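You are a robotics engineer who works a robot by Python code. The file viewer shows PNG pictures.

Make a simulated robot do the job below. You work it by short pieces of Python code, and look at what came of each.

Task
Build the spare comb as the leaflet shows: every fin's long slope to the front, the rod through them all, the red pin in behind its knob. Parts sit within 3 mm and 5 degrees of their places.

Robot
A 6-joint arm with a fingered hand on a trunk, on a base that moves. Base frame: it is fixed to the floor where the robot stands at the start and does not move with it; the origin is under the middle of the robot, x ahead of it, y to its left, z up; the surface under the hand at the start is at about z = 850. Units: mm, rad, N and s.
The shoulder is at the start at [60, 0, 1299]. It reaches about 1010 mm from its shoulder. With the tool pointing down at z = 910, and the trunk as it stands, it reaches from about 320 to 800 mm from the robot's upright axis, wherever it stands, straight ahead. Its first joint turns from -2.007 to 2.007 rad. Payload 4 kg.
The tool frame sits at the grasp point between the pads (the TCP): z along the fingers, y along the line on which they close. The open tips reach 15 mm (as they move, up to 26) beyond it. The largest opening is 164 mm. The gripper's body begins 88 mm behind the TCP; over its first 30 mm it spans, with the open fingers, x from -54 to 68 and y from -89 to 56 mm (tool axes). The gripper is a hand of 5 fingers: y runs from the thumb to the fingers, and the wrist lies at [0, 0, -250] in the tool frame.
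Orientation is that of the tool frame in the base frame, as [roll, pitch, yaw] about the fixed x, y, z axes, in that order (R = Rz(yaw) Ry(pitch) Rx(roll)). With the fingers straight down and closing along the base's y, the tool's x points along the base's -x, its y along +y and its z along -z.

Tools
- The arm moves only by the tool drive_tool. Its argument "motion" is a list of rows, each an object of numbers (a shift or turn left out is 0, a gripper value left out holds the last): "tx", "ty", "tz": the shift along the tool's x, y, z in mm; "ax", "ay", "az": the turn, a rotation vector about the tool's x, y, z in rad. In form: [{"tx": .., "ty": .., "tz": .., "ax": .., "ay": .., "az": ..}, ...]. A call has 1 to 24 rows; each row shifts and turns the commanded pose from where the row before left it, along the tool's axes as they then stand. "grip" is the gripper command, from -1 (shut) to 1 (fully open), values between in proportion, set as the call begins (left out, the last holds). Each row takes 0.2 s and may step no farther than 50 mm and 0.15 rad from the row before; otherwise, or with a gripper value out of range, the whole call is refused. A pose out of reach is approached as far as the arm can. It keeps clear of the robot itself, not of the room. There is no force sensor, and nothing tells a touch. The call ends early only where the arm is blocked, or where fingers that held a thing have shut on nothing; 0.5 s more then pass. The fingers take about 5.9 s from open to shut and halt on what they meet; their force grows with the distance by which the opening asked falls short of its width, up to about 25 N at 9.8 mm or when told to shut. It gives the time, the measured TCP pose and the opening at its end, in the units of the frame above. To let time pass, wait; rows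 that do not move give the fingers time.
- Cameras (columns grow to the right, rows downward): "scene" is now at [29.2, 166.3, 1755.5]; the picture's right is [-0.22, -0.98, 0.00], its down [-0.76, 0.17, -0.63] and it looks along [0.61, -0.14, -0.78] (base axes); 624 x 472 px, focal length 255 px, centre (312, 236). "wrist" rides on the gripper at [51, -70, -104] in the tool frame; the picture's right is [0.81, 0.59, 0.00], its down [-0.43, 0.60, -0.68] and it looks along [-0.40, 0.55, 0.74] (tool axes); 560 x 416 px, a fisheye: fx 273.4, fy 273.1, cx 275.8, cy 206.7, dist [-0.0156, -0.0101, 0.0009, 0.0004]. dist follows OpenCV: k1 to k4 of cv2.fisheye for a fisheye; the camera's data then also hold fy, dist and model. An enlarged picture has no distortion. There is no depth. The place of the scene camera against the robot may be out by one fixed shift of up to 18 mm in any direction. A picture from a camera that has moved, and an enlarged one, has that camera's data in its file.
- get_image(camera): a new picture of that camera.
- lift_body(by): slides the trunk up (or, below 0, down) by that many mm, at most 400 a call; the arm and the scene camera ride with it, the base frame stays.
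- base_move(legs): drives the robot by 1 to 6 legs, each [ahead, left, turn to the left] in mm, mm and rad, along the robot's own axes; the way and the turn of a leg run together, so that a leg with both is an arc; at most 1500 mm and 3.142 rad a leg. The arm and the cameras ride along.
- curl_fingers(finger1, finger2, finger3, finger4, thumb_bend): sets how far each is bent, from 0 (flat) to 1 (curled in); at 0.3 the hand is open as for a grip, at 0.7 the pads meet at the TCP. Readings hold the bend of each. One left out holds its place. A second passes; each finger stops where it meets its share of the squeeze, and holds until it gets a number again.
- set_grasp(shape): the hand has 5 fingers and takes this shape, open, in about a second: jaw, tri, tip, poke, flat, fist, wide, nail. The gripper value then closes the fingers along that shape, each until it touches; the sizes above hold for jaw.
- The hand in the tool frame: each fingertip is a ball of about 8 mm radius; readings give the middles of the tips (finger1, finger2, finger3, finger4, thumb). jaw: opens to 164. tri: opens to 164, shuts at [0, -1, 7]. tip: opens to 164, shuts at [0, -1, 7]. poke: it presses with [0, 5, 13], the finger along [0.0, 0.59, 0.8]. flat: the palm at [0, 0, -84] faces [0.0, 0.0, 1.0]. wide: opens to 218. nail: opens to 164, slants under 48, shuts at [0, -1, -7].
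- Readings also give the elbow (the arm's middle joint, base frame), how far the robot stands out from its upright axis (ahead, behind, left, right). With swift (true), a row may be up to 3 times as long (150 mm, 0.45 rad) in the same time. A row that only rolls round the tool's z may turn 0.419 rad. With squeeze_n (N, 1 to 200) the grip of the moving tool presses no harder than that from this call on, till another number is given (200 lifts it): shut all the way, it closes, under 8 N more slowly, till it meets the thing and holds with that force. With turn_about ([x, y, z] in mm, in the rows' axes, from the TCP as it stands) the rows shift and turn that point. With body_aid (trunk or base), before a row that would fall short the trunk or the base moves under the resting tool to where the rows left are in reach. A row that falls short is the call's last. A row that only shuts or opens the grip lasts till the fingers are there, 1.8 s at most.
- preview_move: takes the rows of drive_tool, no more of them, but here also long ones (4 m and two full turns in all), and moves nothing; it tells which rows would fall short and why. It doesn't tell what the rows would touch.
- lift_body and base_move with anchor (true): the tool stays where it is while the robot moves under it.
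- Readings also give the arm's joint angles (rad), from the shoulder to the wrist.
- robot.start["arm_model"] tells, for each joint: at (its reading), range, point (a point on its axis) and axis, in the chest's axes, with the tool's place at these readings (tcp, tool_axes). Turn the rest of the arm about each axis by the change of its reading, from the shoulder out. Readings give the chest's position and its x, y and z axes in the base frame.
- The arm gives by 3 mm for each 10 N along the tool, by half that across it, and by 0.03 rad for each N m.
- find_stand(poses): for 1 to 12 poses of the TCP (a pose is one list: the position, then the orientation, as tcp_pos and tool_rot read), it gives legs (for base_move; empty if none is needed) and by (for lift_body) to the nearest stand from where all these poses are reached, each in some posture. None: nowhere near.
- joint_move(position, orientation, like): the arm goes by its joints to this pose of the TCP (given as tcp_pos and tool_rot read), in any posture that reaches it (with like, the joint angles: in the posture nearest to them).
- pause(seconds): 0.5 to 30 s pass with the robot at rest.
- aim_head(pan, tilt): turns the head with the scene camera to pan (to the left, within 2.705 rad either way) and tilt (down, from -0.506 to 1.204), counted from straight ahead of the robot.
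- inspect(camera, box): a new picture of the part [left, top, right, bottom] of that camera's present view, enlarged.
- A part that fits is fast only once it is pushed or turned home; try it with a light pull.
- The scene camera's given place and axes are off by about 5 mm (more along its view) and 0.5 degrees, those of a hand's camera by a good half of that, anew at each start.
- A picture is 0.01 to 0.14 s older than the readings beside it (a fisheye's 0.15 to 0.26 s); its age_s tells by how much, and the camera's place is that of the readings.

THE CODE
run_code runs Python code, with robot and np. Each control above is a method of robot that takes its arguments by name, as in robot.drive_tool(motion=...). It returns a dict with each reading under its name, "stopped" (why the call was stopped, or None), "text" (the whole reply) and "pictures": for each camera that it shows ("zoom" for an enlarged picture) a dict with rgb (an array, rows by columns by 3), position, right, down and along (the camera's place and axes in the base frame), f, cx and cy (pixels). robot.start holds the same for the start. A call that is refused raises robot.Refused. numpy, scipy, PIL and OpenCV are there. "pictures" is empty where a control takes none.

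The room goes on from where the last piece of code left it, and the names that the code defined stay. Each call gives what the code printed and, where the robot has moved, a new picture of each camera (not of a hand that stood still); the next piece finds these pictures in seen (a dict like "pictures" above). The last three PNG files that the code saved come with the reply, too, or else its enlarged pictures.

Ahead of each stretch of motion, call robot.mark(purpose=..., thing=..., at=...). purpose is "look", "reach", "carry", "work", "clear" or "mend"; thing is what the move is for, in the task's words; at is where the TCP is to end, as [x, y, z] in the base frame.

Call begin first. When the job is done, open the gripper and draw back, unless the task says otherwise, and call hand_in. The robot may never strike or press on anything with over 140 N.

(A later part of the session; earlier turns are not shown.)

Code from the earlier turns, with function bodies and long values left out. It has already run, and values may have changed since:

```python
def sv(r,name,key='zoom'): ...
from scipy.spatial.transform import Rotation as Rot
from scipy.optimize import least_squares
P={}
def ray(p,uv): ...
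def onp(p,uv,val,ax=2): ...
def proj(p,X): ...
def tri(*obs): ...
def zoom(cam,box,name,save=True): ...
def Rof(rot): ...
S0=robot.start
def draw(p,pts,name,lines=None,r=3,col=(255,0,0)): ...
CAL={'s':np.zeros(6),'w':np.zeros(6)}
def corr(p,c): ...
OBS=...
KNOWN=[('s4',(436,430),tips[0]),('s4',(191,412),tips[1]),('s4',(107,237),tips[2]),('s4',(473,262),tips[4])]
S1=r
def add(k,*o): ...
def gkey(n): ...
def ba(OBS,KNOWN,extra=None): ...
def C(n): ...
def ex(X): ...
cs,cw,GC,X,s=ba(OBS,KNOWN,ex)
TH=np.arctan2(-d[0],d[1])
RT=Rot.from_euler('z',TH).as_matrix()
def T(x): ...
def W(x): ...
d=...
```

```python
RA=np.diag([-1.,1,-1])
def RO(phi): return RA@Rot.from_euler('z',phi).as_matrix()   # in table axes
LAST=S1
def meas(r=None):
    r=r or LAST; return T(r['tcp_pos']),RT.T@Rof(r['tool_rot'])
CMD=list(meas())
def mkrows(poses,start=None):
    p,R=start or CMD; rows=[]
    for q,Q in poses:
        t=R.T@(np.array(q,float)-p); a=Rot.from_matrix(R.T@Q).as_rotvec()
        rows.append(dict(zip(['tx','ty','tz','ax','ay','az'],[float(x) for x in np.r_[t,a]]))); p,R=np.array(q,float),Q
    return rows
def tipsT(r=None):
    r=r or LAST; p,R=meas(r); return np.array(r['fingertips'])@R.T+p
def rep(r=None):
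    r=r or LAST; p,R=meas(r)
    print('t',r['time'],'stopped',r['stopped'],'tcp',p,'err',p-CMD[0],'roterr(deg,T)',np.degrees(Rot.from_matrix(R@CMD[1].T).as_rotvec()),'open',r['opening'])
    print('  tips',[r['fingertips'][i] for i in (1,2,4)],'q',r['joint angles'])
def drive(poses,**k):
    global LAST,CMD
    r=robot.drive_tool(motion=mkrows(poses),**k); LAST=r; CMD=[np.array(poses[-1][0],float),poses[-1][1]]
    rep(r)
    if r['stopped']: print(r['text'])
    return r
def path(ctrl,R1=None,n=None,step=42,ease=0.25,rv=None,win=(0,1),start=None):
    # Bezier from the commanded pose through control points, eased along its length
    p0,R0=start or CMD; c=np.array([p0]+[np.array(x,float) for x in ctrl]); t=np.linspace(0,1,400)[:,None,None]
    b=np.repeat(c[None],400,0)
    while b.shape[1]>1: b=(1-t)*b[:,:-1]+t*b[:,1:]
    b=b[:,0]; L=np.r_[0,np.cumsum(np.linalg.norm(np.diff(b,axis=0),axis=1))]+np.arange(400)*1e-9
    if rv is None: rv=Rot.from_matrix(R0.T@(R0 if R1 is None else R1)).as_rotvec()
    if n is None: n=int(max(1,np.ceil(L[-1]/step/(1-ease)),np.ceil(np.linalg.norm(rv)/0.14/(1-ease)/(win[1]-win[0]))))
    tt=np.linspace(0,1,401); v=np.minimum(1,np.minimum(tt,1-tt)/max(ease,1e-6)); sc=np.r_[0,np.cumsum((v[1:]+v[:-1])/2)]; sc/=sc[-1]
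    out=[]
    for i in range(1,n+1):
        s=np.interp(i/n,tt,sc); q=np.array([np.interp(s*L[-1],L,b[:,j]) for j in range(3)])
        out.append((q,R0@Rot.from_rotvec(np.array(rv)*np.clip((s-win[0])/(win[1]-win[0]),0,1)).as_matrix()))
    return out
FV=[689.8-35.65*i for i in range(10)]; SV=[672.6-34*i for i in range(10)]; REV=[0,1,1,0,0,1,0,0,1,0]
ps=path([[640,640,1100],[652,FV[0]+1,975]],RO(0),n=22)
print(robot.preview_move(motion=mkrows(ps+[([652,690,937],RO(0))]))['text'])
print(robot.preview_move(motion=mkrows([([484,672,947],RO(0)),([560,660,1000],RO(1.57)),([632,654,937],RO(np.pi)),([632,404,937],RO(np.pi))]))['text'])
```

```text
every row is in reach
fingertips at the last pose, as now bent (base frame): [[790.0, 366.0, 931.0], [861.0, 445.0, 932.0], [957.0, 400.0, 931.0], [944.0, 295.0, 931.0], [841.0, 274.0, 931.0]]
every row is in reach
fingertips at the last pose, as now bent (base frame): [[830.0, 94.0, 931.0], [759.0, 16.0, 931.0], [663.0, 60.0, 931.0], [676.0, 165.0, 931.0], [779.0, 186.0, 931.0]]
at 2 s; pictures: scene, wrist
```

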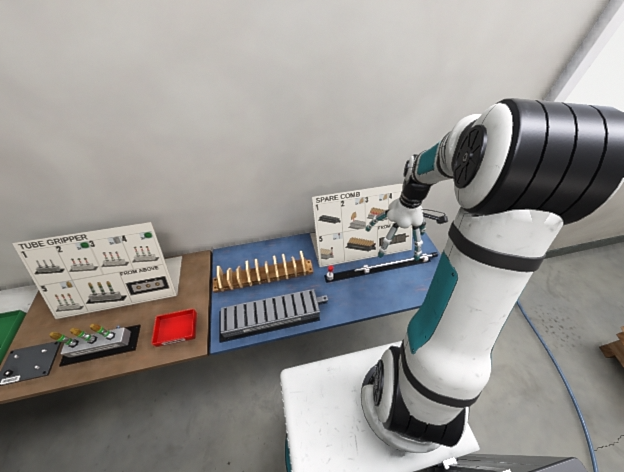

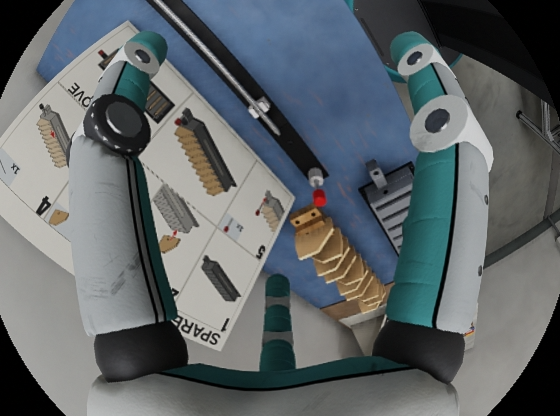

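```python
def G(o): return o/82-1
def mark(pu,th,at): robot.mark(purpose=pu,thing=th,at=[float(x) for x in W(at)])
mark('reach','first fin',[652,FV[0]+1,937])
r=robot.set_grasp(shape='tri'); LAST=r; print(r['fingertips'],r['bend'])
r=drive(path([[640,660,1090],[652,FV[0]+1,975]],RO(0),n=23),grip=G(20))
print(r['text'])
```

```text
[[112.4, -35.7, -10.2], [53.5, 72.6, 7.6], [-53.3, 72.4, 6.7], [-112.0, -36.1, -9.6], [0.1, -89.9, 6.9]] [0.0, 0.3, 0.3, 0.0, 0.24]
t 9.0 stopped None tcp [650.65 690.46 975.7 ] err [-1.35 -0.34  0.7 ] roterr(deg,T) [0.03 0.17 0.1 ] open 19.9
  tips [[9.6, 14.4, 5.6], [-9.9, 14.2, 5.9], [-0.1, -18.7, 5.7]] q [-0.637, 1.066, 0.0, 1.136, 0.003, 0.939, -0.944]
time: 9.0
tcp_pos: [879.4, 356.0, 975.7]
tool_rot: [3.141, -0.003, 2.713]
opening: 19.9
shape: tri
bend: [0.0, 0.66, 0.66, 0.0, 0.65]
fingertips: [[113.4, -36.5, -10.5], [9.6, 14.4, 5.6], [-9.9, 14.2, 5.9], [-112.2, -36.4, -10.6], [-0.1, -18.7, 5.7]]
joint angles: [-0.637, 1.066, 0.0, 1.136, 0.003, 0.939, -0.944]
elbow: [533.6, 283.4, 1435.3]
joints allow a turn about the tool's z of: [3.84, -1.92]
trunk travel left (down, up): [-827.0, 163.0]
robot x, y, heading: [160.0, 245.6, -0.438]
stands out: [732.0, 312.0, 464.0, 308.0]
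chest position: [162.0, 247.7, 1298.3]
chest axes: [[0.9059, -0.4235, -0.0018], [0.4235, 0.9059, -0.0024], [0.0027, 0.0014, 1.0]]
head pan, tilt: [-0.22, 0.892]
at 9 s; pictures: scene, wrist
```

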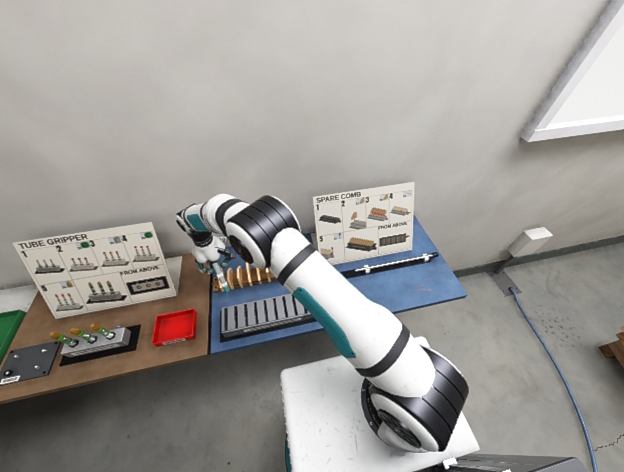

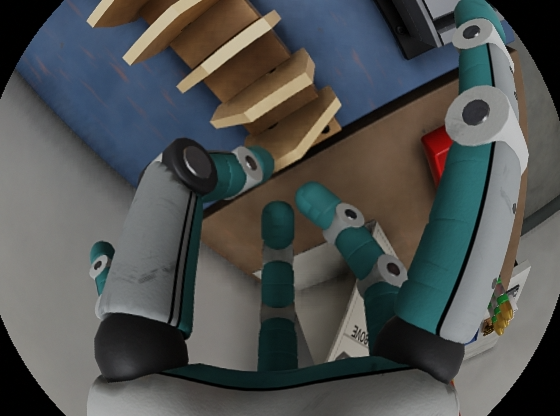

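```python
PROF=np.array([(35,65.5),(-5,65.5),(-41.3,31),(-41.3,3),(-38.5,0),(38.5,0),(41.3,3),(41.3,31)])
def finlines(uc,v,z0,rev=0,th=7):
    L=[];s=-1 if rev else 1
    for dv in(-th/2,th/2):
        pts=[W([uc+s*a,v+dv,z0+b]) for a,b in PROF]
        L+=[(pts[i],pts[i+1]) for i in range(2)]
    for a,b in PROF[:3]: L.append((W([uc+s*a,v-th/2,z0+b]),W([uc+s*a,v+th/2,z0+b])))
    return L
p=zoom('wrist',[190,30,370,240],'w20')
draw(p,W(tipsT()),'a.png',sum([finlines(642,FV[i],872.5,REV[i]) for i in range(5)],[]))
p=zoom('scene',[180,235,260,295],'s20',False); draw(p,W(tipsT()),'b.png',sum([finlines(642,FV[i],872.5,REV[i]) for i in range(5)],[]))
p=zoom('scene',[310,178,420,265],'s21')
```

```text
at 9 s; pictures: a.png, b.png, s21.png
```

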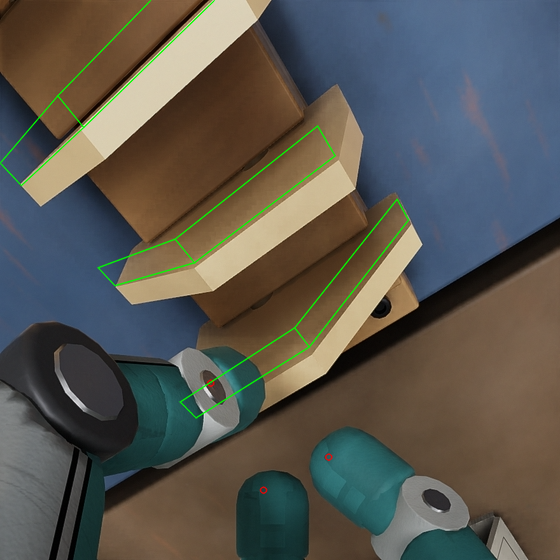

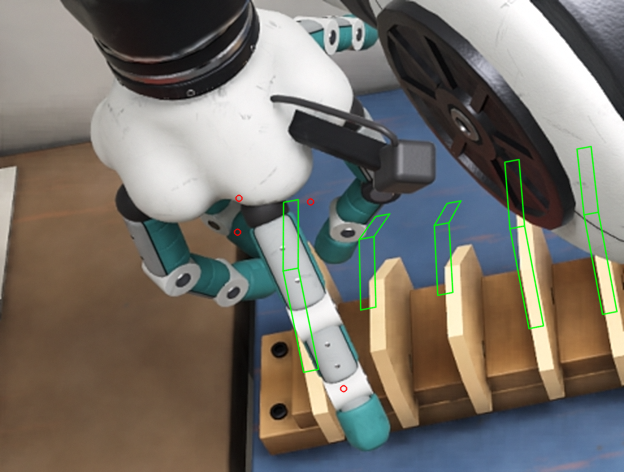

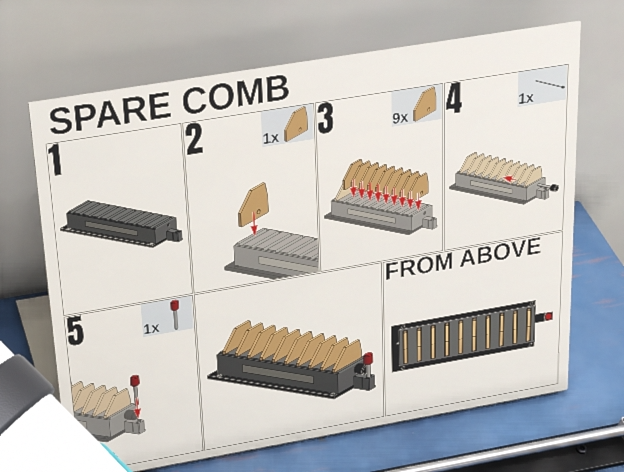

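```python
L=sum([finlines(642,FV[i],872.5,REV[i]) for i in range(5)],[])
draw(C('w20'),W(tipsT()),'a.png',L)
draw(C('s20'),W(tipsT()),'b.png',L)
p=zoom('wrist',[350,0,470,90],'w21')
```

```text
at 9 s; pictures: a.png, b.png, w21.png
```

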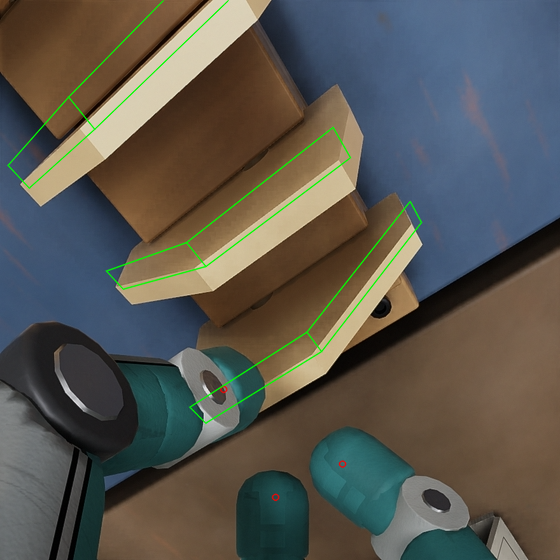

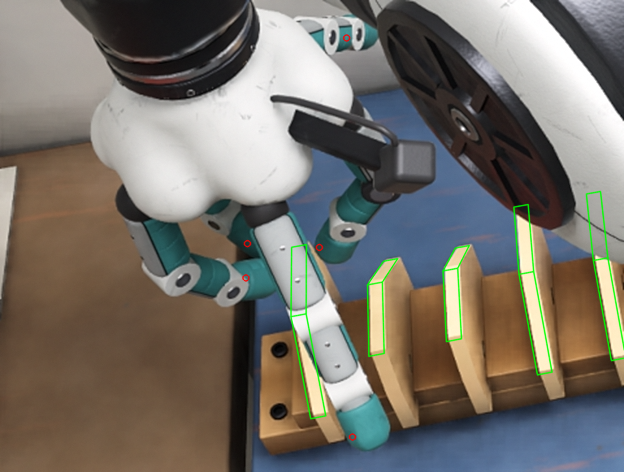

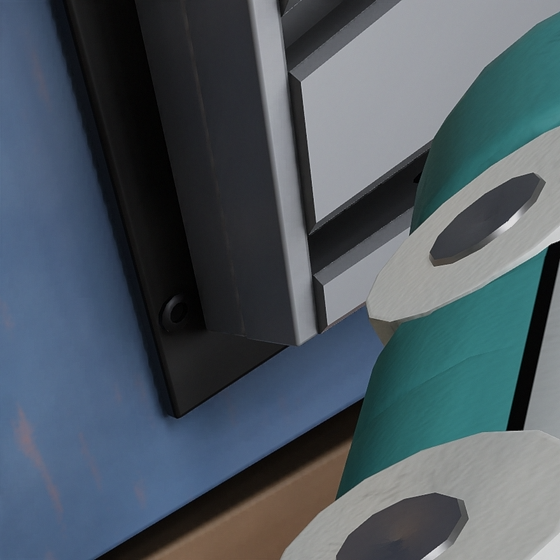

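```python
for k,a,b in [('f1FR',(312,347),(107,223)),('f1FL',(326,372),(90,226)),('f1NR',(411,221),(133,350)),('f1NL',(422,245),(115,353)),('f2BR',(195,263),(203,183)),('f2BL',(213,291),(184,186)),('f2FR',(337,160),(204,272)),('f2FL',(355,190),(186,275)),('f3BR',(83,128),(297,167)),('f3BL',(106,157),(278,170))]:
    add(k,('w20',a),('s13',b))
add('topBL',('w21',(298,345)))
add('rscrewLF',('s13',(71,349)),('s20',(278,411)))
add('rscrewLB',('s13',(72,272)),('s20',(279,349)))
add('f2FR',('s20',(384,334)));add('f3BR',('s20',(459,254)))
OBS['f2FR'].pop();OBS['f3BR'].pop()
add('leafBR',('s21',(565,389)))
tw=W(tipsT())
KNOWN+= [('s20',(367,428),tw[0]),('s20',(333,247),tw[4]),('w20',(272.5,503),tw[2]),('w20',(346,463),tw[1])]
def ex(X): return [(X[a][2]-X[b][2])/0.4 for a,b in [('topFR','topFL'),('topFR','topBR'),('topFR','topBL'),('screwFR','screwFL'),('screwFR','screwBR'),('rscrewF','rscrewB'),('rscrewF','rscrewLB'),('rscrewF','rscrewLF'),('rodscrewL','rodscrewR'),('leafBL','leafBR'),('rackFR','rackBR'),('f1FR','f10topF'),('f2FR','f10topB'),('f2BR','f3BL')]]
def refit(show=True):
    global GC,X
    cs,cw,GC,X,s=ba(OBS,KNOWN,ex);CAL['s']=cs;CAL['w']=cw
    print(cs*[1,1,1,57,57,57],cw*[1,1,1,57,57,57],s.cost,len(s.fun)-len(s.x))
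    for g in GC: print(np.array(g),GC[g]*[1,1,1,57,57,57])
    d=X['topFL']-X['topFR']+X['topBL']-X['topBR']; print(np.arctan2(-d[0],d[1]))
    if show:
        for k in X: print(k,T(X[k]))
    for n,uv,Xp in KNOWN: print(n,proj(C(n),Xp)[0]-uv)
refit()
```

```text
[-9.4  -6.88 -5.37  0.89  0.06 -0.01] [-2.62 -2.27  2.04 -0.04 -0.16  0.04] 59.28600804418616 143
[  29.2  166.3 1755.5] [ 0.17 -0.22  0.72  0.11  0.08  0.03]
[ 255.7  384.5 1755.5] [-0.1   0.13 -0.33 -0.03 -0.04 -0.03]
[ 258.2  387.2 1755.1] [-0.08  0.08 -0.28 -0.05 -0.02 -0.  ]
[ 428.2 -270.4 1243. ] [ 0.02 -0.09  0.49  0.02 -0.01  0.09]
[ 431.9 -181.1 1242.4] [-0.08  0.21 -0.64 -0.04 -0.01 -0.03]
[ 802.7  314.  1081.4] [-0.03 -0.21  0.18  0.01  0.   -0.05]
-0.4323946630552223
pinhole [485.52 320.41 878.37]
rodhole [485.83 354.59 894.48]
screwFR [421.43 364.86 861.52]
topFR [429.44 354.74 904.9 ]
topBR [519.04 354.84 904.43]
plateFR [415.86 355.1  858.95]
rscrewF [625.76 343.85 873.02]
rscrewB [661.77 343.8  873.  ]
pintop [578.35 274.25 931.77]
rackFR [614.08 333.86 870.41]
rackBR [672.75 333.78 870.31]
f10topB [678.73 368.04 936.83]
plateRodFL [560.98 293.47 856.22]
screwBR [526.17 364.17 861.54]
topFL [430.38 693.57 904.86]
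topBL [519.43 693.14 904.99]
screwFL [422.09 683.82 861.57]
f10topF [639.19 369.21 936.53]
f10noseF [602.35 368.31 901.53]
leafBL [637.1  301.21 856.56]
rodtip [578.03 170.08 875.12]
rodscrewL [578.29 199.24 857.62]
rodscrewR [ 577.73 -101.26  857.59]
knobin [ 575.65 -176.16  876.74]
leafBR [ 634.59 -118.75  856.4 ]
f1FR [638.57 691.43 936.54]
f1FL [638.84 698.61 938.08]
f1NR [602.64 691.68 901.71]
f1NL [603.06 699.1  902.12]
f2BR [648.16 655.17 938.1 ]
f2BL [649.36 663.15 937.26]
f2FR [609.21 656.26 936.78]
f2FL [609.15 663.41 937.23]
f3BR [648.86 620.05 936.5 ]
f3BL [648.36 626.69 938.08]
rscrewLF [626.26 723.48 873.02]
rscrewLB [662.21 723.46 873.02]
s4 [-3.77 -2.65]
s4 [2.56 0.84]
s4 [2.23 0.71]
s4 [-7.32  1.05]
s20 [-1.06  4.13]
s20 [-1.22 -2.52]
w20 [ 2.68 -3.69]
w20 [-3.99  3.31]
at 9 s; pictures: none, as the robot has not moved
```

```python
P['w20f']=seen['wrist']
p,R=meas()
for n,a,b in [('thumb distal',('s20',(348,232)),('w20',(213,387))),('thumb mid',('s20',(377,192)),('w20',(88,383))),('f2 distal',('s20',(233,294)),('w20',(436,501))),('f2 mid',('s20',(183,280)),('w20f',(393,268)))]:
    x,e=tri((C(a[0]),a[1]),(C(b[0]),b[1])); print(n,R.T@(T(x)-p),e)
zoom('wrist',[190,120,300,230],'w22')
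zoom('scene',[205,250,245,280],'s22')
```

```text
thumb distal [  9.04 -30.96 -14.73] [0.37, 0.37]
thumb mid [  2.05 -48.69 -30.59] [0.44, 0.44]
f2 distal [27.39 21.79 -9.66] [0.84, 0.84]
f2 mid [ 36.94  33.57 -39.88] [0.35, 0.35]
at 9 s; pictures: w22.png, s22.png
```

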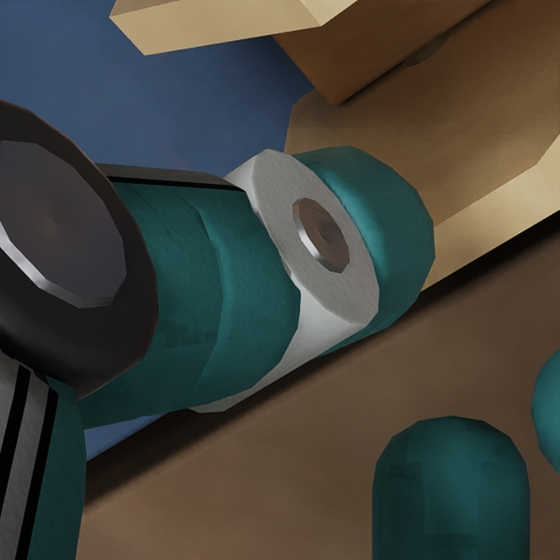

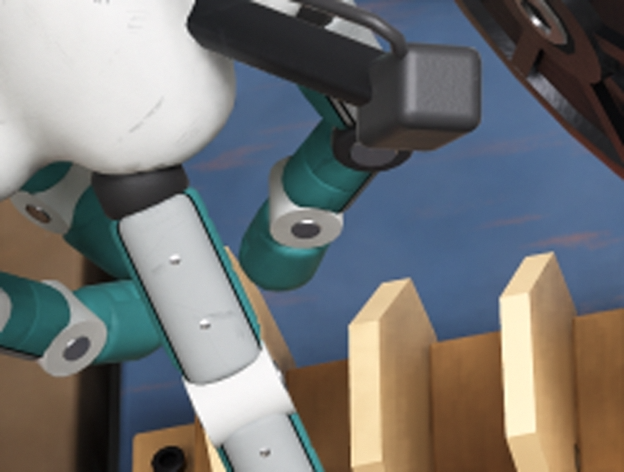

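```python
BIAS=np.array([-1,-0.3,0.5])
tgt=np.array([654,696.5,932.5])
r=drive(path([tgt-BIAS+[0,0,25],tgt-BIAS],n=4))
RU=644.1;RZ=871.3
FV=[695.1-35.85*i for i in range(10)]
p=zoom('wrist',[200,90,380,260],'w23',False)
draw(C('w23'),W(tipsT()),'a.png',sum([finlines(RU,FV[i],RZ,REV[i]) for i in range(3)],[]))
```

```text
t 10.2 stopped None tcp [652.14 698.96 932.9 ] err [-2.86  2.16  0.9 ] roterr(deg,T) [0.03 0.17 0.1 ] open 19.9
  tips [[9.6, 14.4, 5.6], [-9.9, 14.2, 5.9], [-0.1, -18.7, 5.7]] q [-0.642, 1.164, 0.0, 1.065, 0.003, 0.911, -0.939]
at 10 s; pictures: scene, wrist, a.png
```

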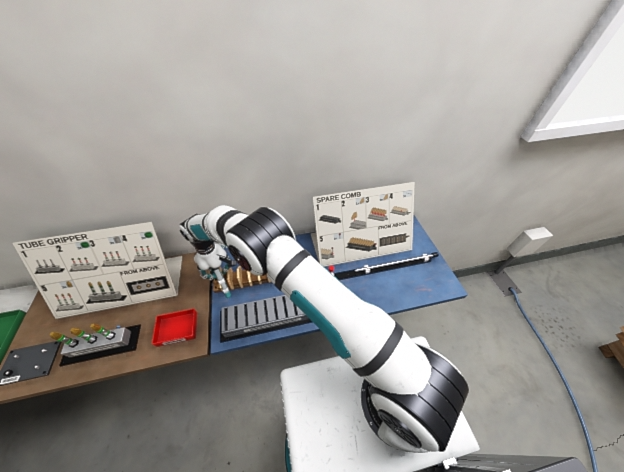

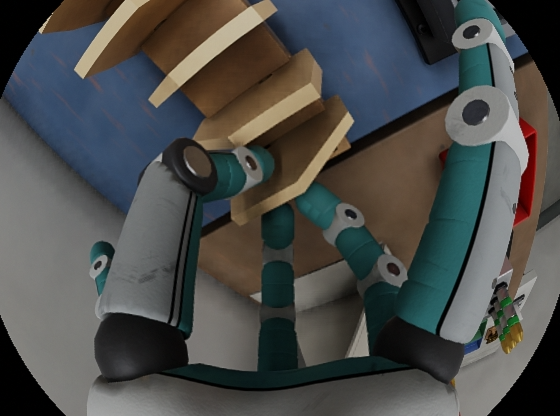

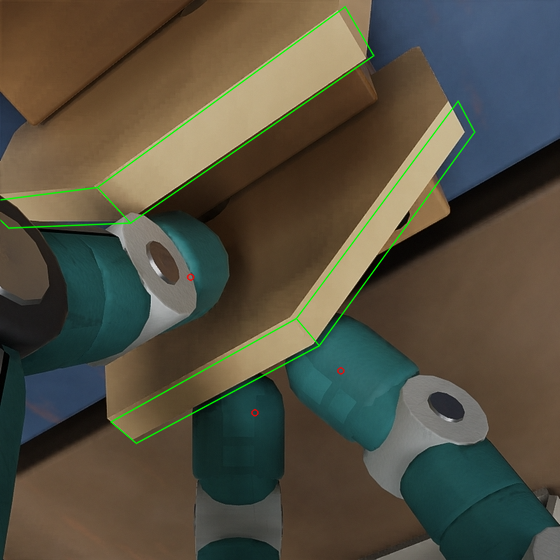

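```python
def camR(p): return np.stack([p['right'],p['down'],p['along']],1)
for n,tp,tr in [('w0',S0['tcp_pos'],S0['tool_rot']),('w1',S0['tcp_pos'],S0['tool_rot']),('w10',S1['tcp_pos'],S1['tool_rot']),('w20',[879.4, 356.0, 975.7],[3.141, -0.003, 2.713]),('w20f',[879.4, 356.0, 975.7],[3.141, -0.003, 2.713]),('w23',LAST['tcp_pos'],LAST['tool_rot'])]:
    R=Rof(tr); print(n,R.T@(P[n]['position']-tp),np.degrees(Rot.from_matrix(R.T@camR(P[n])).as_rotvec()))
print(LAST['text'])
r2=robot.get_image(camera='wrist'); print(r2['text']); print(r2['pictures']['wrist']['position'],P['w23']['position'],seen['wrist']['position'],LAST['pictures'].keys())
```

```text
w0 [  51.69  -70.13 -104.69] [-41.23 -13.49  34.29]
w1 [  51.69  -70.13 -104.69] [-41.23 -13.49  34.29]
w10 [  50.65  -72.08 -104.09] [-41.21 -13.19  34.27]
w20 [  52.62  -70.01 -105.58] [-41.19 -13.38  34.3 ]
w20f [  52.62  -70.01 -105.58] [-41.19 -13.38  34.3 ]
w23 [  50.8   -71.82 -103.99] [-41.1  -13.33  34.35]
time: 10.2
tcp_pos: [884.3, 363.1, 932.9]
tool_rot: [3.141, -0.003, 2.713]
opening: 19.9
shape: tri
bend: [0.0, 0.66, 0.66, 0.0, 0.65]
fingertips: [[113.4, -36.5, -10.5], [9.6, 14.4, 5.6], [-9.9, 14.2, 5.9], [-112.2, -36.4, -10.6], [-0.1, -18.7, 5.7]]
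joint angles: [-0.642, 1.164, 0.0, 1.065, 0.003, 0.911, -0.939]
elbow: [547.0, 292.0, 1399.6]
joints allow a turn about the tool's z of: [3.84, -1.92]
trunk travel left (down, up): [-827.0, 163.0]
robot x, y, heading: [160.0, 245.6, -0.438]
stands out: [734.0, 312.0, 471.0, 308.0]
chest position: [162.2, 247.8, 1298.3]
chest axes: [[0.9059, -0.4235, -0.0019], [0.4235, 0.9059, -0.0026], [0.0028, 0.0015, 1.0]]
head pan, tilt: [-0.22, 0.892]
taken
[ 808.5  318.7 1037. ] [ 808.5  318.7 1037. ] [ 808.5  318.7 1037. ] dict_keys([])
at 10 s; pictures: none, as the robot has not moved
```

```python
CO=np.array([51.4,-70.5,-104.4]); RC=Rot.from_rotvec(np.radians([-41.18,-13.35,34.3])).as_matrix()
def tcpcam(p):
    R=camR(p)@RC.T; return T(p['position']-R@CO),RT.T@R
def hold(n=1): return [(CMD[0],CMD[1])]*n
r=drive(hold(1),grip=-1)
p=zoom('wrist',[200,90,380,260],'w24',False)
print(tcpcam(p)[0]-CMD[0])
draw(C('w24'),None,'a.png',sum([finlines(RU,FV[i],RZ,REV[i]) for i in range(3)],[]))
```

```text
t 11.7 stopped None tcp [652.13 698.74 933.1 ] err [-2.87  1.94  1.1 ] roterr(deg,T) [0.03 0.17 0.1 ] open 6.8
  tips [[6.5, 7.4, 5.9], [-6.0, 7.5, 6.8], [0.6, -9.9, 5.1]] q [-0.642, 1.164, 0.0, 1.066, 0.003, 0.911, -0.939]
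[-2.26  0.51  0.52]
at 12 s; pictures: scene, wrist, a.png
```

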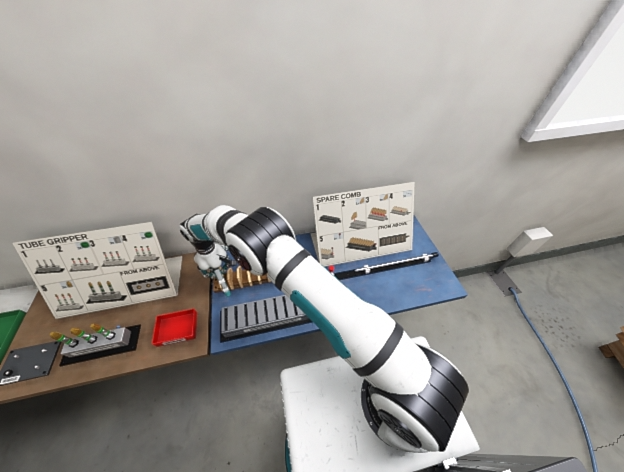

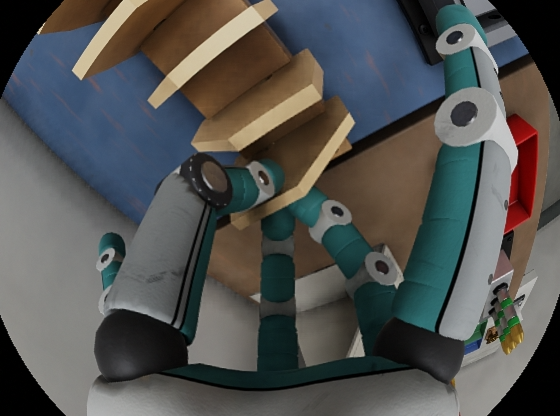

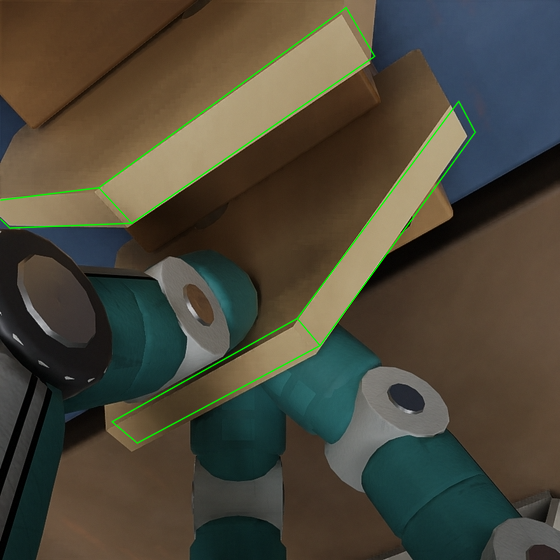

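```python
sv_=[]
for n,l in [('s11',[((123,120),(155,114)),((219,99),(251,94)),((315,80),(346,75)),((409,61),(440,56)),((503,42),(534,37))]),('s10',[((89,162),(117,157)),((180,143),(208,138)),((271,124),(299,119)),((358,105),(386,100))])]:
    for a,b in l:
        A,B=T(onp(C(n),a,904.8)),T(onp(C(n),b,904.8)); sv_.append((A+B)[1]/2)
k=np.polyfit([0,1,2,3,4,6,7,8,9],sv_,1); print(k)
SV=[k[1]+k[0]*i for i in range(10)]; CU=474.6; CZ=904.8
g=CMD[0].copy()
tgt=g+[CU-RU,SV[0]-FV[0],CZ+12-RZ]
mark('carry','first fin',tgt-[0,0,37])
ps=path([g+[0,0,75],g+[0,0,70],tgt+[10,0,25],tgt],n=12)
print(np.array([q-g for q,_ in ps]))
```

```text
[-34.3  678.57]
[[  -0.     -0.      4.11]
 [  -0.13   -0.01   16.44]
 [  -2.26   -0.23   36.84]
 [ -15.7    -1.62   56.65]
 [ -38.88   -3.99   64.18]
 [ -63.33   -6.47   66.04]
 [ -87.86   -8.93   65.54]
 [-112.31  -11.36   63.5 ]
 [-136.57  -13.71   59.84]
 [-156.34  -15.54   54.61]
 [-167.09  -16.42   48.78]
 [-169.5   -16.53   45.5 ]]
at 12 s; pictures: none, as the robot has not moved
```

```python
r=drive(ps)
p=zoom('wrist',[190,40,390,250],'w25')
print(tcpcam(p)[0]-CMD[0])
def slotlines(i):
    L=[]
    for dv in (-5.6,5.6): L.append((W([CU-41,SV[i]+dv,CZ]),W([CU+41,SV[i]+dv,CZ])))
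    for du in (-44.7,44.7): L.append((W([CU+du,SV[i]-17,CZ]),W([CU+du,SV[i]+15,CZ])))
    return L
draw(C('w25'),None,'a.png',finlines(CU,SV[0],CZ+12)+slotlines(0)+slotlines(1)+slotlines(2))
c=proj(C('s10'),W([CU,SV[0],CZ+20]))
zoom('scene',[195,285,260,345],'s25')
```

```text
t 14.4 stopped None tcp [482.55 678.87 979.8 ] err [-2.95 -1.4   2.3 ] roterr(deg,T) [0.03 0.17 0.1 ] open 6.8
  tips [[6.5, 7.4, 5.9], [-6.0, 7.5, 6.8], [0.6, -9.9, 5.1]] q [-0.799, 0.75, 0.0, 1.747, 0.005, 0.644, -0.782]
[-1.53 -2.26  0.81]
at 14 s; pictures: scene, wrist, w25.png, a.png, s25.png
```

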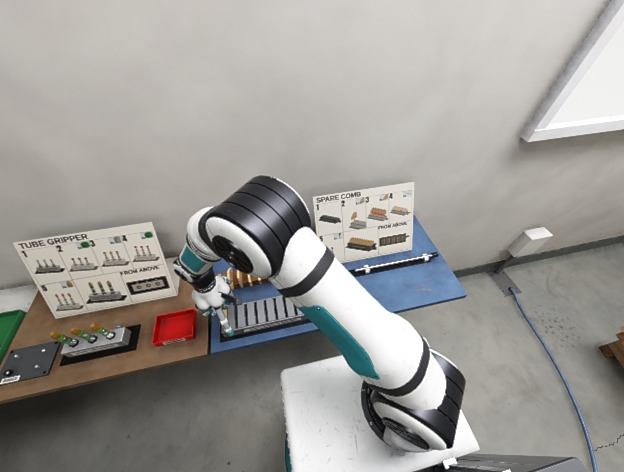

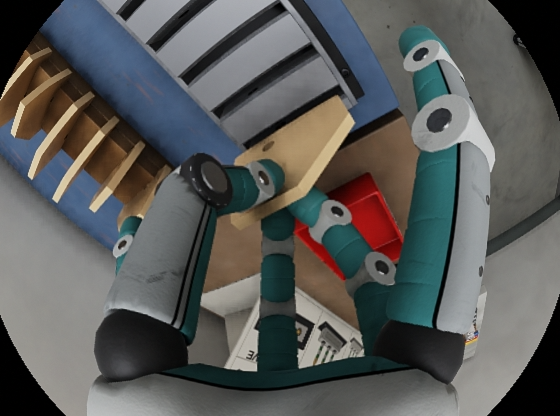

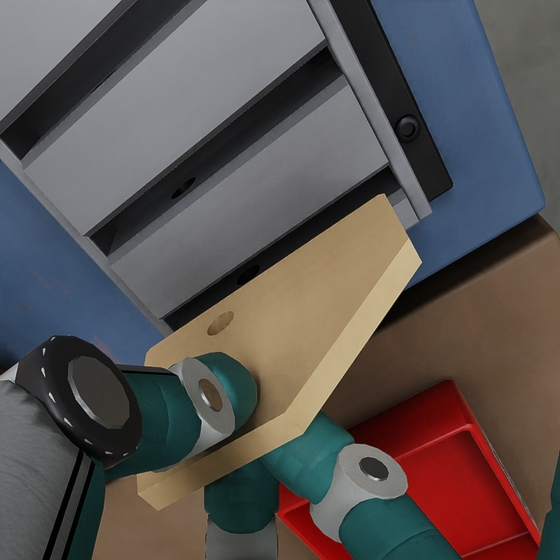

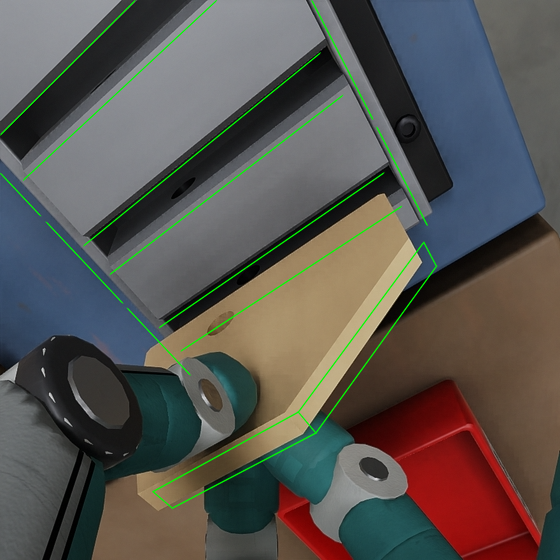

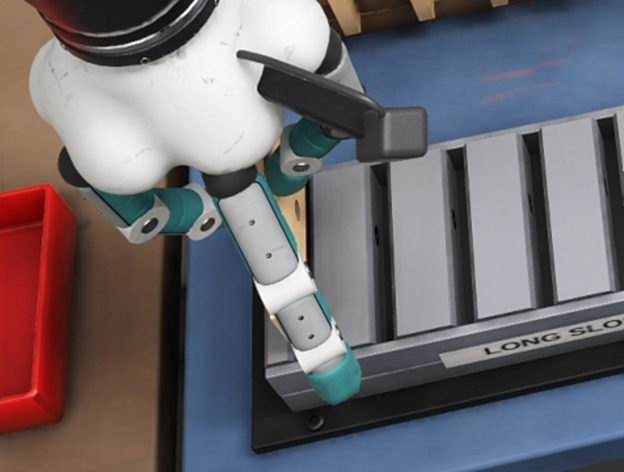

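```python
zoom('wrist',[290,55,375,140],'w26')
zoom('wrist',[205,105,295,195],'w27')
zoom('wrist',[222,155,312,240],'w28')
```

```text
at 14 s; pictures: w26.png, w27.png, w28.png
```

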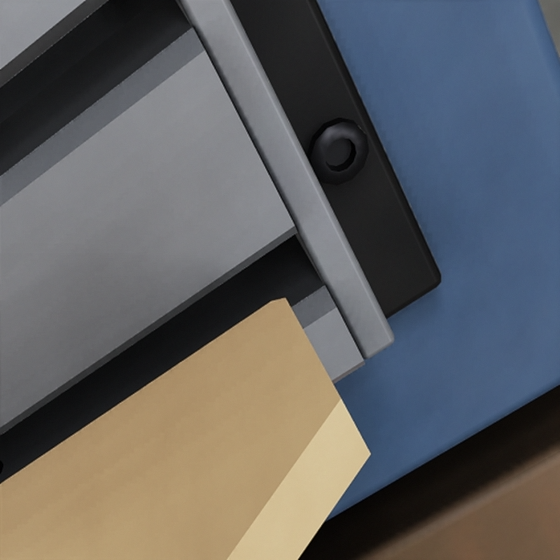

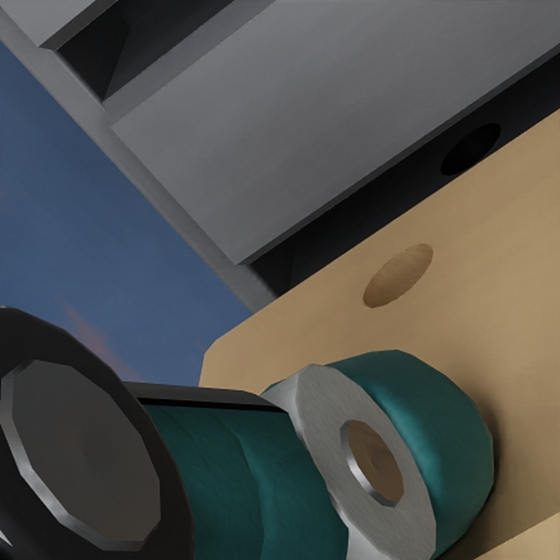

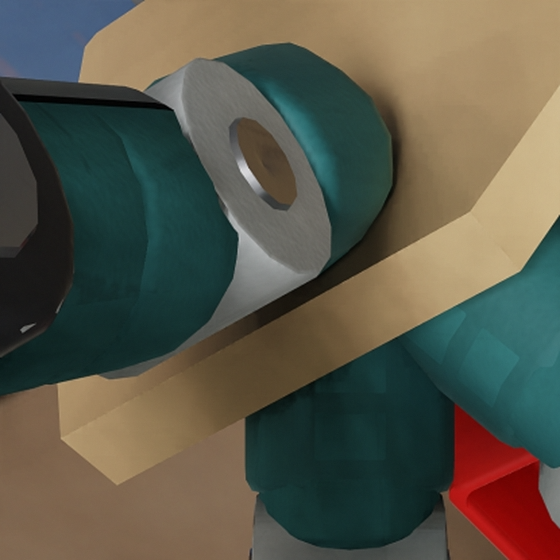

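```python
zoom('wrist',[100,0,330,130],'w29')
zoom('wrist',[0,50,170,230],'w30')
```

```text
at 14 s; pictures: w29.png, w30.png
```

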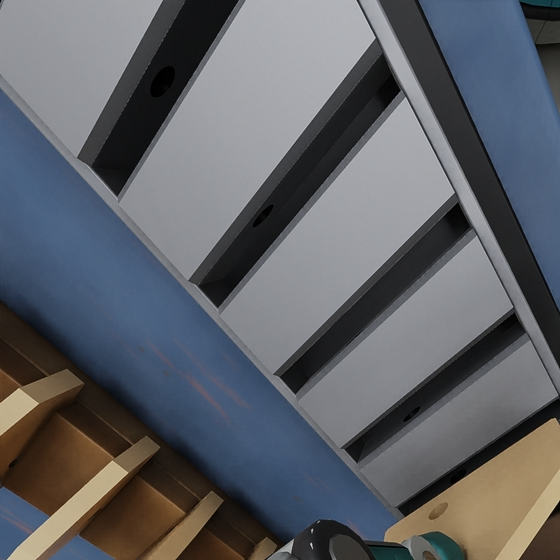

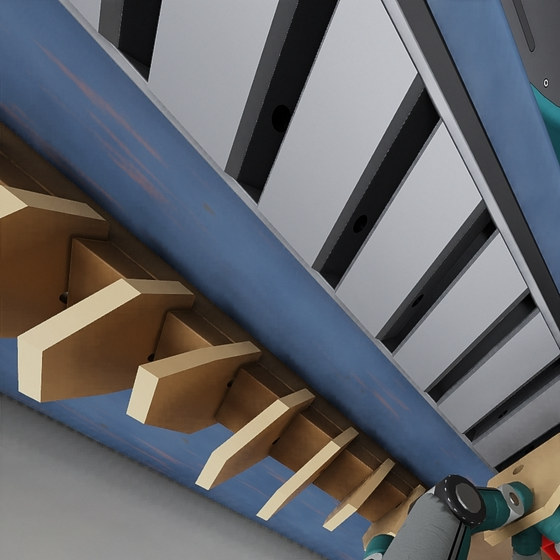

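```python
add('topFL',('w26',(394,341)));add('screwFL',('w26',(341,152)))
# model observations: (picture, uv, kind, args)
MO=[]
def cobs(n,l):
    for i,k,uv in l: MO.append((n,uv,'c',(i,k)))
def fobs(n,inst,d):
    for k,uv in d.items(): MO.append((n,uv,'f',(inst,k)))
cobs('w29',[(1,'BR',(342,447)),(1,'BL',(358,463)),(1,'FR',(513,309)),(2,'BR',(275,374)),(2,'BL',(298,401)),(2,'FR',(456,193)),(2,'FL',(474,234)),(3,'BR',(189,280)),(3,'BL',(219,314)),(3,'FR',(376,38)),(3,'FL',(403,95)),(4,'BR',(77,158)),(4,'BL',(119,205))])
cobs('w26',[(0,'FR',(293,226)),(0,'FL',(334,307)),(1,'FL',(206,49))])
cobs('w27',[(0,'BR',(236,264)),(1,'BL',(111,126)),(1,'BR',(39,48))])
cobs('w21',[(0,'BR',(316,222)),(0,'BL',(323,284)),(1,'BL',(300,83))])
cobs('s11',[(0,'BL',(123,120)),(0,'BR',(155,114)),(1,'BL',(219,99)),(1,'BR',(251,94)),(2,'BL',(315,80)),(2,'BR',(346,75)),(3,'BL',(409,61)),(3,'BR',(440,56))])
cobs('s10',[(7,'BL',(180,143)),(7,'BR',(208,138)),(8,'BL',(271,124)),(8,'BR',(299,119)),(9,'BL',(358,105)),(9,'BR',(386,100))])
# fin keys: corner name + face (R = own -v face)
fobs('w26','h1',{'NR':(341,399),'NL':(371,454),'aR':(286,298),'bR':(271,300)})
fobs('w27','h1',{'HR':(398,275),'cR':(219,337),'dR':(204,354)})
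fobs('w28','h1',{'FR':(471,211),'FL':(521,271),'BR':(61,439),'BL':(118,485)})
fobs('w20',0,{'FR':(312,347),'FL':(326,372),'NR':(411,221),'NL':(422,245),'aR':(397,194)})
fobs('w23',0,{'FR':(291,318),'FL':(313,346),'NR':(448,104),'NL':(465,133),'aR':(417,47),'BR':(107,418),'BL':(131,439)})
fobs('w20',1,{'FL':(195,263),'FR':(213,291),'BL':(337,160),'BR':(355,190),'NL':(116,286),'NR':(131,304)})
fobs('w23',1,{'FL':(98,187),'FR':(126,220),'BL':(337,12),'BR':(366,57)})
fobs('w20',2,{'FL':(83,128),'FR':(106,157),'NL':(22,182),'NR':(41,206)})
fobs('w10',9,{'BR':(157,512),'BL':(167,524),'FR':(259,470),'NR':(341,346),'NL':(349,358),'aR':(333,293),'eR':(138,441)})
fobs('s13',0,{'FL':(90,226),'FR':(107,223),'BL':(90,140),'BR':(108,137),'NL':(115,353),'NR':(133,350)})
fobs('s13',1,{'FR':(184,186),'FL':(203,183),'BR':(186,275),'BL':(204,272)})
fobs('s13',2,{'FR':(278,170),'FL':(297,167),'BR':(282,257),'BL':(300,254)})
fobs('s12',9,{'BL':(217,65),'BR':(235,62),'NR':(277,277)})
for k in list(OBS):
    if k[0]=='f': del OBS[k]
M=dict(cu=474.6,cv=678.6,cz=904.8,cyaw=0,cp=34.3,chl=41.5,ccw=5.6,ru=644.1,rv=695.1,rz=871.3,ryaw=0,rp=35.85,w=41.3,c=2.8,c2=2.8,hn=31,H=65.5,tf=-5,tb=35,hx=12,hz=15,t=3.5)
HELD={'h1':np.array([475,677,917,0,0,0.])}
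def fpt(m,k):
    a,b={'B':(m['tb'],m['H']),'F':(m['tf'],m['H']),'N':(-m['w'],m['hn']),'a':(-m['w'],m['c2']),'b':(-m['w']+m['c'],0),'c':(m['w']-m['c'],0),'d':(m['w'],m['c2']),'e':(m['w'],m['hn']),'H':(m['hx'],m['hz'])}[k[0]]
    return np.array([a,m['t']*(1 if k[1]=='L' else -1),b])
def rz(a): c,s=np.cos(a),np.sin(a); return np.array([[c,-s,0],[s,c,0],[0,0,1]])
def cpt(m,i,k): return np.array([m['cu'],m['cv'],m['cz']])+rz(m['cyaw'])@np.array([m['chl']*{'B':1,'F':-1,'M':0}[k[0]],-m['cp']*i+m['ccw']*{'L':1,'R':-1,'M':0}[k[1]],0])
def rpt(m,i,x): return np.array([m['ru'],m['rv'],m['rz']])+rz(m['ryaw'])@(np.array([0,-m['rp']*i,0])+np.array(x)*([-1,-1,1] if REV[i] else 1))
def ex(X): return [(X[a][2]-X[b][2])/0.4 for a,b in [('topFR','topFL'),('topFR','topBR'),('topFR','topBL'),('screwFR','screwFL'),('screwFR','screwBR'),('rscrewF','rscrewB'),('rscrewF','rscrewLB'),('rscrewF','rscrewLF'),('rodscrewL','rodscrewR'),('leafBL','leafBR'),('rackFR','rackBR')]]
def ba2(show=False):
    global GC,X
    names=[k for k in OBS if len({gkey(n) for n,_ in OBS[k]})>1]
    pics=sorted({n for k in names for n,_ in OBS[k]}|{o[0] for o in KNOWN}|{o[0] for o in MO})
    gs=sorted({gkey(n) for n in pics}); G_=len(gs); gi={n:gs.index(gkey(n)) for n in pics}; mk=list(M); hk=list(HELD)
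    X0=[tri(*[(C(n),uv) for n,uv in OBS[k]])[0] for k in names]
    cuts=np.cumsum([12,6*G_,len(mk),6*len(hk),20])
    def res(x,dbg=False):
        c,g,mv,h,fo,Xs=np.split(x,cuts); g=g.reshape(-1,6);h=dict(zip(hk,h.reshape(-1,6)));m=dict(zip(mk,mv));Xs=Xs.reshape(-1,3);fo=fo.reshape(-1,2)
        cal={'s':c[:6],'w':c[6:]}
        r=[c/([14]*3+[.009]*3+[2.5]*3+[.004]*3),(g/[.6,.6,.6,.0015,.0015,.0015]).ravel(),(fo/[0.7,0.4]).ravel()]
        per={n:[] for n in pics}; hR={k:Rot.from_rotvec(h[k][3:]).as_matrix() for k in h}
        for k,Xp in zip(names,Xs):
            for n,uv in OBS[k]: per[n].append((*Xp,*uv,1.3+0.15*P[n]['f']/np.linalg.norm(Xp-P[n]['position'])))
        for n,uv,Xp in KNOWN: per[n].append((*Xp,*uv,6))
        for n,uv,kind,(i,k) in MO:
            if kind=='c': q=cpt(m,i,k)
            elif isinstance(i,str): q=h[i][:3]+hR[i]@fpt(m,k)
            else: q=rpt(m,i,fpt(m,k))+[*fo[i],0]
            per[n].append((*(RT@q),*uv,1.3))
        for n in pics:
            a=np.array(per[n]); e=(proj(corr(P[n],cal[n[0]]+g[gi[n]]),a[:,:3])-a[:,3:5]); r.append((e/a[:,5:]).ravel())
            if dbg:
                for aa,ee in zip(a,e):
                    if np.linalg.norm(ee)/aa[5]>2.5: print('  big',n,aa[3:5],ee)
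        r.append(ex(dict(zip(names,Xs))))
        return np.concatenate(r)
    x0=np.r_[CAL['s'],CAL['w'],np.ravel([GC.get(g,np.zeros(6)) for g in gs]),[M[k] for k in mk],np.ravel([HELD[k] for k in hk]),np.zeros(20),np.ravel(X0)]
    s=least_squares(res,x0,x_scale='jac',loss='soft_l1',f_scale=2,max_nfev=25)
    c,g,mv,h,fo,Xs=np.split(s.x,cuts); CAL['s']=c[:6];CAL['w']=c[6:]; GC=dict(zip(gs,g.reshape(-1,6))); M.update(zip(mk,mv)); HELD.update(zip(hk,h.reshape(-1,6))); X=dict(zip(names,Xs.reshape(-1,3)))
    res(s.x,True)
    D=np.array([1,1,1,57.3,57.3,57.3]); print(c[:6]*D,c[6:]*D,s.cost,len(s.fun)-len(s.x)); print({k:round(float(v),4 if 'yaw' in k else 2) for k,v in M.items()})
    for k in HELD: print(k,HELD[k]*D)
    if show:
        for g in GC: print(np.array(g),GC[g]*D)
        for k in X: print(k,T(X[k]))
import time;t0=time.time();ba2(True);print(time.time()-t0)
```

```text
big s1 [366. 320.] [0.52 5.14]
  big s11 [ 96. 358.] [2.14 6.05]
  big s12 [328. 254.] [ 5.   -3.34]
  big s13 [ 71. 349.] [3.32 6.63]
  big s13 [ 72. 272.] [3.01 6.17]
  big w1 [481. 305.] [-6.33  1.13]
  big w10 [333. 293.] [-5.71 -4.25]
  big w10 [138. 441.] [-0.   -3.38]
  big w2 [269. 185.] [2.69 4.1 ]
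  big w20 [312. 347.] [-0.17  5.61]
  big w20 [195. 263.] [-0.36  3.65]
  big w23 [ 98. 187.] [-4.14 -0.33]
  big w29 [358. 463.] [1.47 6.74]
[-9.29 -6.59 -5.2   0.9   0.06 -0.11] [-2.38 -2.1   2.15 -0.06 -0.14 -0.17] 375.84734383931544 287
{'cu': 473.14, 'cv': 677.85, 'cz': 905.37, 'cyaw': 0.0005, 'cp': 34.21, 'chl': 41.22, 'ccw': 5.74, 'ru': 644.02, 'rv': 695.37, 'rz': 870.14, 'ryaw': -0.0036, 'rp': 35.89, 'w': 40.97, 'c': 1.68, 'c2': 2.29, 'hn': 30.31, 'H': 65.91, 'tf': -4.93, 'tb': 35.27, 'hx': 12.04, 'hz': 13.26, 't': 3.51}
h1 [477.26 676.49 918.34  -0.66  -0.64   0.13]
[  29.2  166.3 1755.5] [ 0.23 -0.2   0.64  0.11  0.07  0.02]
[ 255.7  384.5 1755.5] [-0.09  0.25 -0.38 -0.03 -0.05 -0.03]
[ 258.2  387.2 1755.1] [-0.01  0.3  -0.2  -0.12  0.   -0.11]
[ 428.2 -270.4 1243. ] [ 0.11 -0.26  0.43  0.03 -0.02  0.05]
[ 431.9 -181.1 1242.4] [ 0.07  0.15 -0.38  0.02 -0.01  0.02]
[ 646.8  371.5 1082.8] [ 0.13  0.6   0.27 -0.15  0.02 -0.1 ]
[ 802.7  314.  1081.4] [ 0.1  -1.25  1.01  0.02 -0.02 -0.06]
[ 808.5  318.7 1037. ] [ 0.77 -0.05 -1.52  0.04  0.08  0.02]
pinhole [484.95 319.99 878.33]
rodhole [485.12 353.98 894.55]
screwFR [420.84 364.22 861.35]
topFR [429.14 354.36 904.43]
topBR [518.33 354.59 904.26]
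plateFR [415.3  354.51 858.78]
rscrewF [623.63 341.94 876.7 ]
rscrewB [659.93 342.65 875.48]
pintop [577.67 274.1  931.98]
rackFR [613.32 333.62 870.77]
rackBR [671.9  333.76 870.74]
plateRodFL [560.4  293.21 856.41]
screwBR [525.43 363.78 861.42]
topFL [427.89 692.35 904.6 ]
topBL [519.31 692.9  904.07]
screwFL [421.13 683.25 861.36]
leafBL [636.41 301.11 856.84]
rodtip [577.65 169.86 875.66]
rodscrewL [577.93 199.04 858.01]
rodscrewR [ 577.99 -101.39  857.98]
knobin [ 576.28 -176.21  876.83]
leafBR [ 634.96 -118.61  856.74]
rscrewLF [618.21 720.34 878.47]
rscrewLB [627.92 709.03 918.3 ]
6.962054967880249
at 14 s; pictures: none, as the robot has not moved
```

```python
del OBS['rscrewLF'],OBS['rscrewLB']
for k in ['topFR','topFL','topBR','topBL']: del OBS[k]
MO=[o for o in MO if (o[0],o[1]) not in [('w29',(358,463)),('w10',(333,293)),('w20',(312,347))]]
def ex(X): return [(X[a][2]-X[b][2])/0.3 for a,b in [('screwFR','screwFL'),('screwFR','screwBR'),('rscrewF','rscrewB'),('rodscrewL','rodscrewR'),('leafBL','leafBR'),('rackFR','rackBR')]]
ba2(True)
h=HELD['h1'];Rh=Rot.from_rotvec(h[3:]).as_matrix()
pc,Rc=tcpcam(P['w26'])
print('fin plane at grip in tool',Rc.T@(h[:3]+Rh@[8,0,56]-pc))
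```

```text
big w20 [411. 221.] [-0.25  3.41]
  big w20 [195. 263.] [-0.01  3.74]
  big w23 [ 98. 187.] [-3.71 -0.85]
[-7.87 -9.31 -6.57  0.74 -0.01 -0.03] [-1.59 -1.22  2.08  0.08 -0.19 -0.1 ] 78.44841329841256 260
{'cu': 473.15, 'cv': 678.8, 'cz': 906.33, 'cyaw': -0.0021, 'cp': 34.27, 'chl': 41.33, 'ccw': 5.77, 'ru': 644.44, 'rv': 696.43, 'rz': 869.45, 'ryaw': -0.0055, 'rp': 36.04, 'w': 41.03, 'c': 1.62, 'c2': 2.2, 'hn': 30.84, 'H': 66.7, 'tf': -4.89, 'tb': 35.22, 'hx': 12.08, 'hz': 13.49, 't': 3.49}
h1 [477.35 677.54 919.12  -0.48  -0.73  -0.12]
[  29.2  166.3 1755.5] [ 0.13 -0.23  0.49  0.1   0.05 -0.  ]
[ 255.7  384.5 1755.5] [-0.14  0.14 -0.39 -0.04 -0.06 -0.  ]
[ 258.2  387.2 1755.1] [ 0.    0.07 -0.09 -0.03  0.01  0.01]
[ 428.2 -270.4 1243. ] [-0.   -0.34  0.46  0.05 -0.03  0.08]
[ 431.9 -181.1 1242.4] [-0.1  -0.01 -0.34  0.01 -0.03  0.01]
[ 646.8  371.5 1082.8] [-0.04  1.71 -0.09 -0.08  0.01 -0.06]
[ 802.7  314.  1081.4] [-0.32 -0.96  1.19  0.01 -0.03 -0.05]
[ 808.5  318.7 1037. ] [ 0.38  0.04 -0.95  0.01  0.05  0.  ]
pinhole [484.8  320.38 877.62]
rodhole [485.06 354.65 893.61]
screwFR [420.65 364.76 860.61]
plateFR [415.1  355.02 857.87]
rscrewF [625.09 344.08 872.21]
rscrewB [661.11 344.08 872.2 ]
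pintop [577.59 274.27 931.46]
rackFR [613.47 334.   869.63]
rackBR [672.13 334.07 869.59]
plateRodFL [560.33 293.55 855.44]
screwBR [525.39 364.14 860.62]
screwFL [420.91 684.79 860.67]
leafBL [636.54 301.44 855.64]
rodtip [577.46 170.11 874.77]
rodscrewL [577.76 199.32 857.03]
rodscrewR [ 577.35 -101.53  857.01]
knobin [ 575.89 -176.99  875.46]
leafBR [ 634.68 -119.19  855.58]
fin plane at grip in tool [-0.67 -0.02  3.09]
at 14 s; pictures: none, as the robot has not moved
```

```python
g=CMD[0].copy()
r=drive(path([g+[-4.2,1.3,-3],g+[-4.2,1.3,-11]],n=3))
print(tcpcam(seen['wrist'])[0]-g)
zoom('wrist',[290,55,375,140],'w31')
zoom('wrist',[205,105,295,195],'w32')
p=zoom('wrist',[190,40,390,250],'w33')
print(tcpcam(p)[0]-CMD[0])
```

```text
t 15.4 stopped None tcp [479.34 680.36 969.1 ] err [-1.96 -1.21  2.6 ] roterr(deg,T) [0.03 0.17 0.1 ] open 6.8
  tips [[6.5, 7.4, 5.9], [-6.0, 7.5, 6.8], [0.6, -9.9, 5.1]] q [-0.806, 0.77, 0.0, 1.745, 0.005, 0.627, -0.778]
[-1.53 -2.26  0.81]
[-0.83 -1.54  1.24]
at 15 s; pictures: scene, wrist, w31.png, w32.png, w33.png
```

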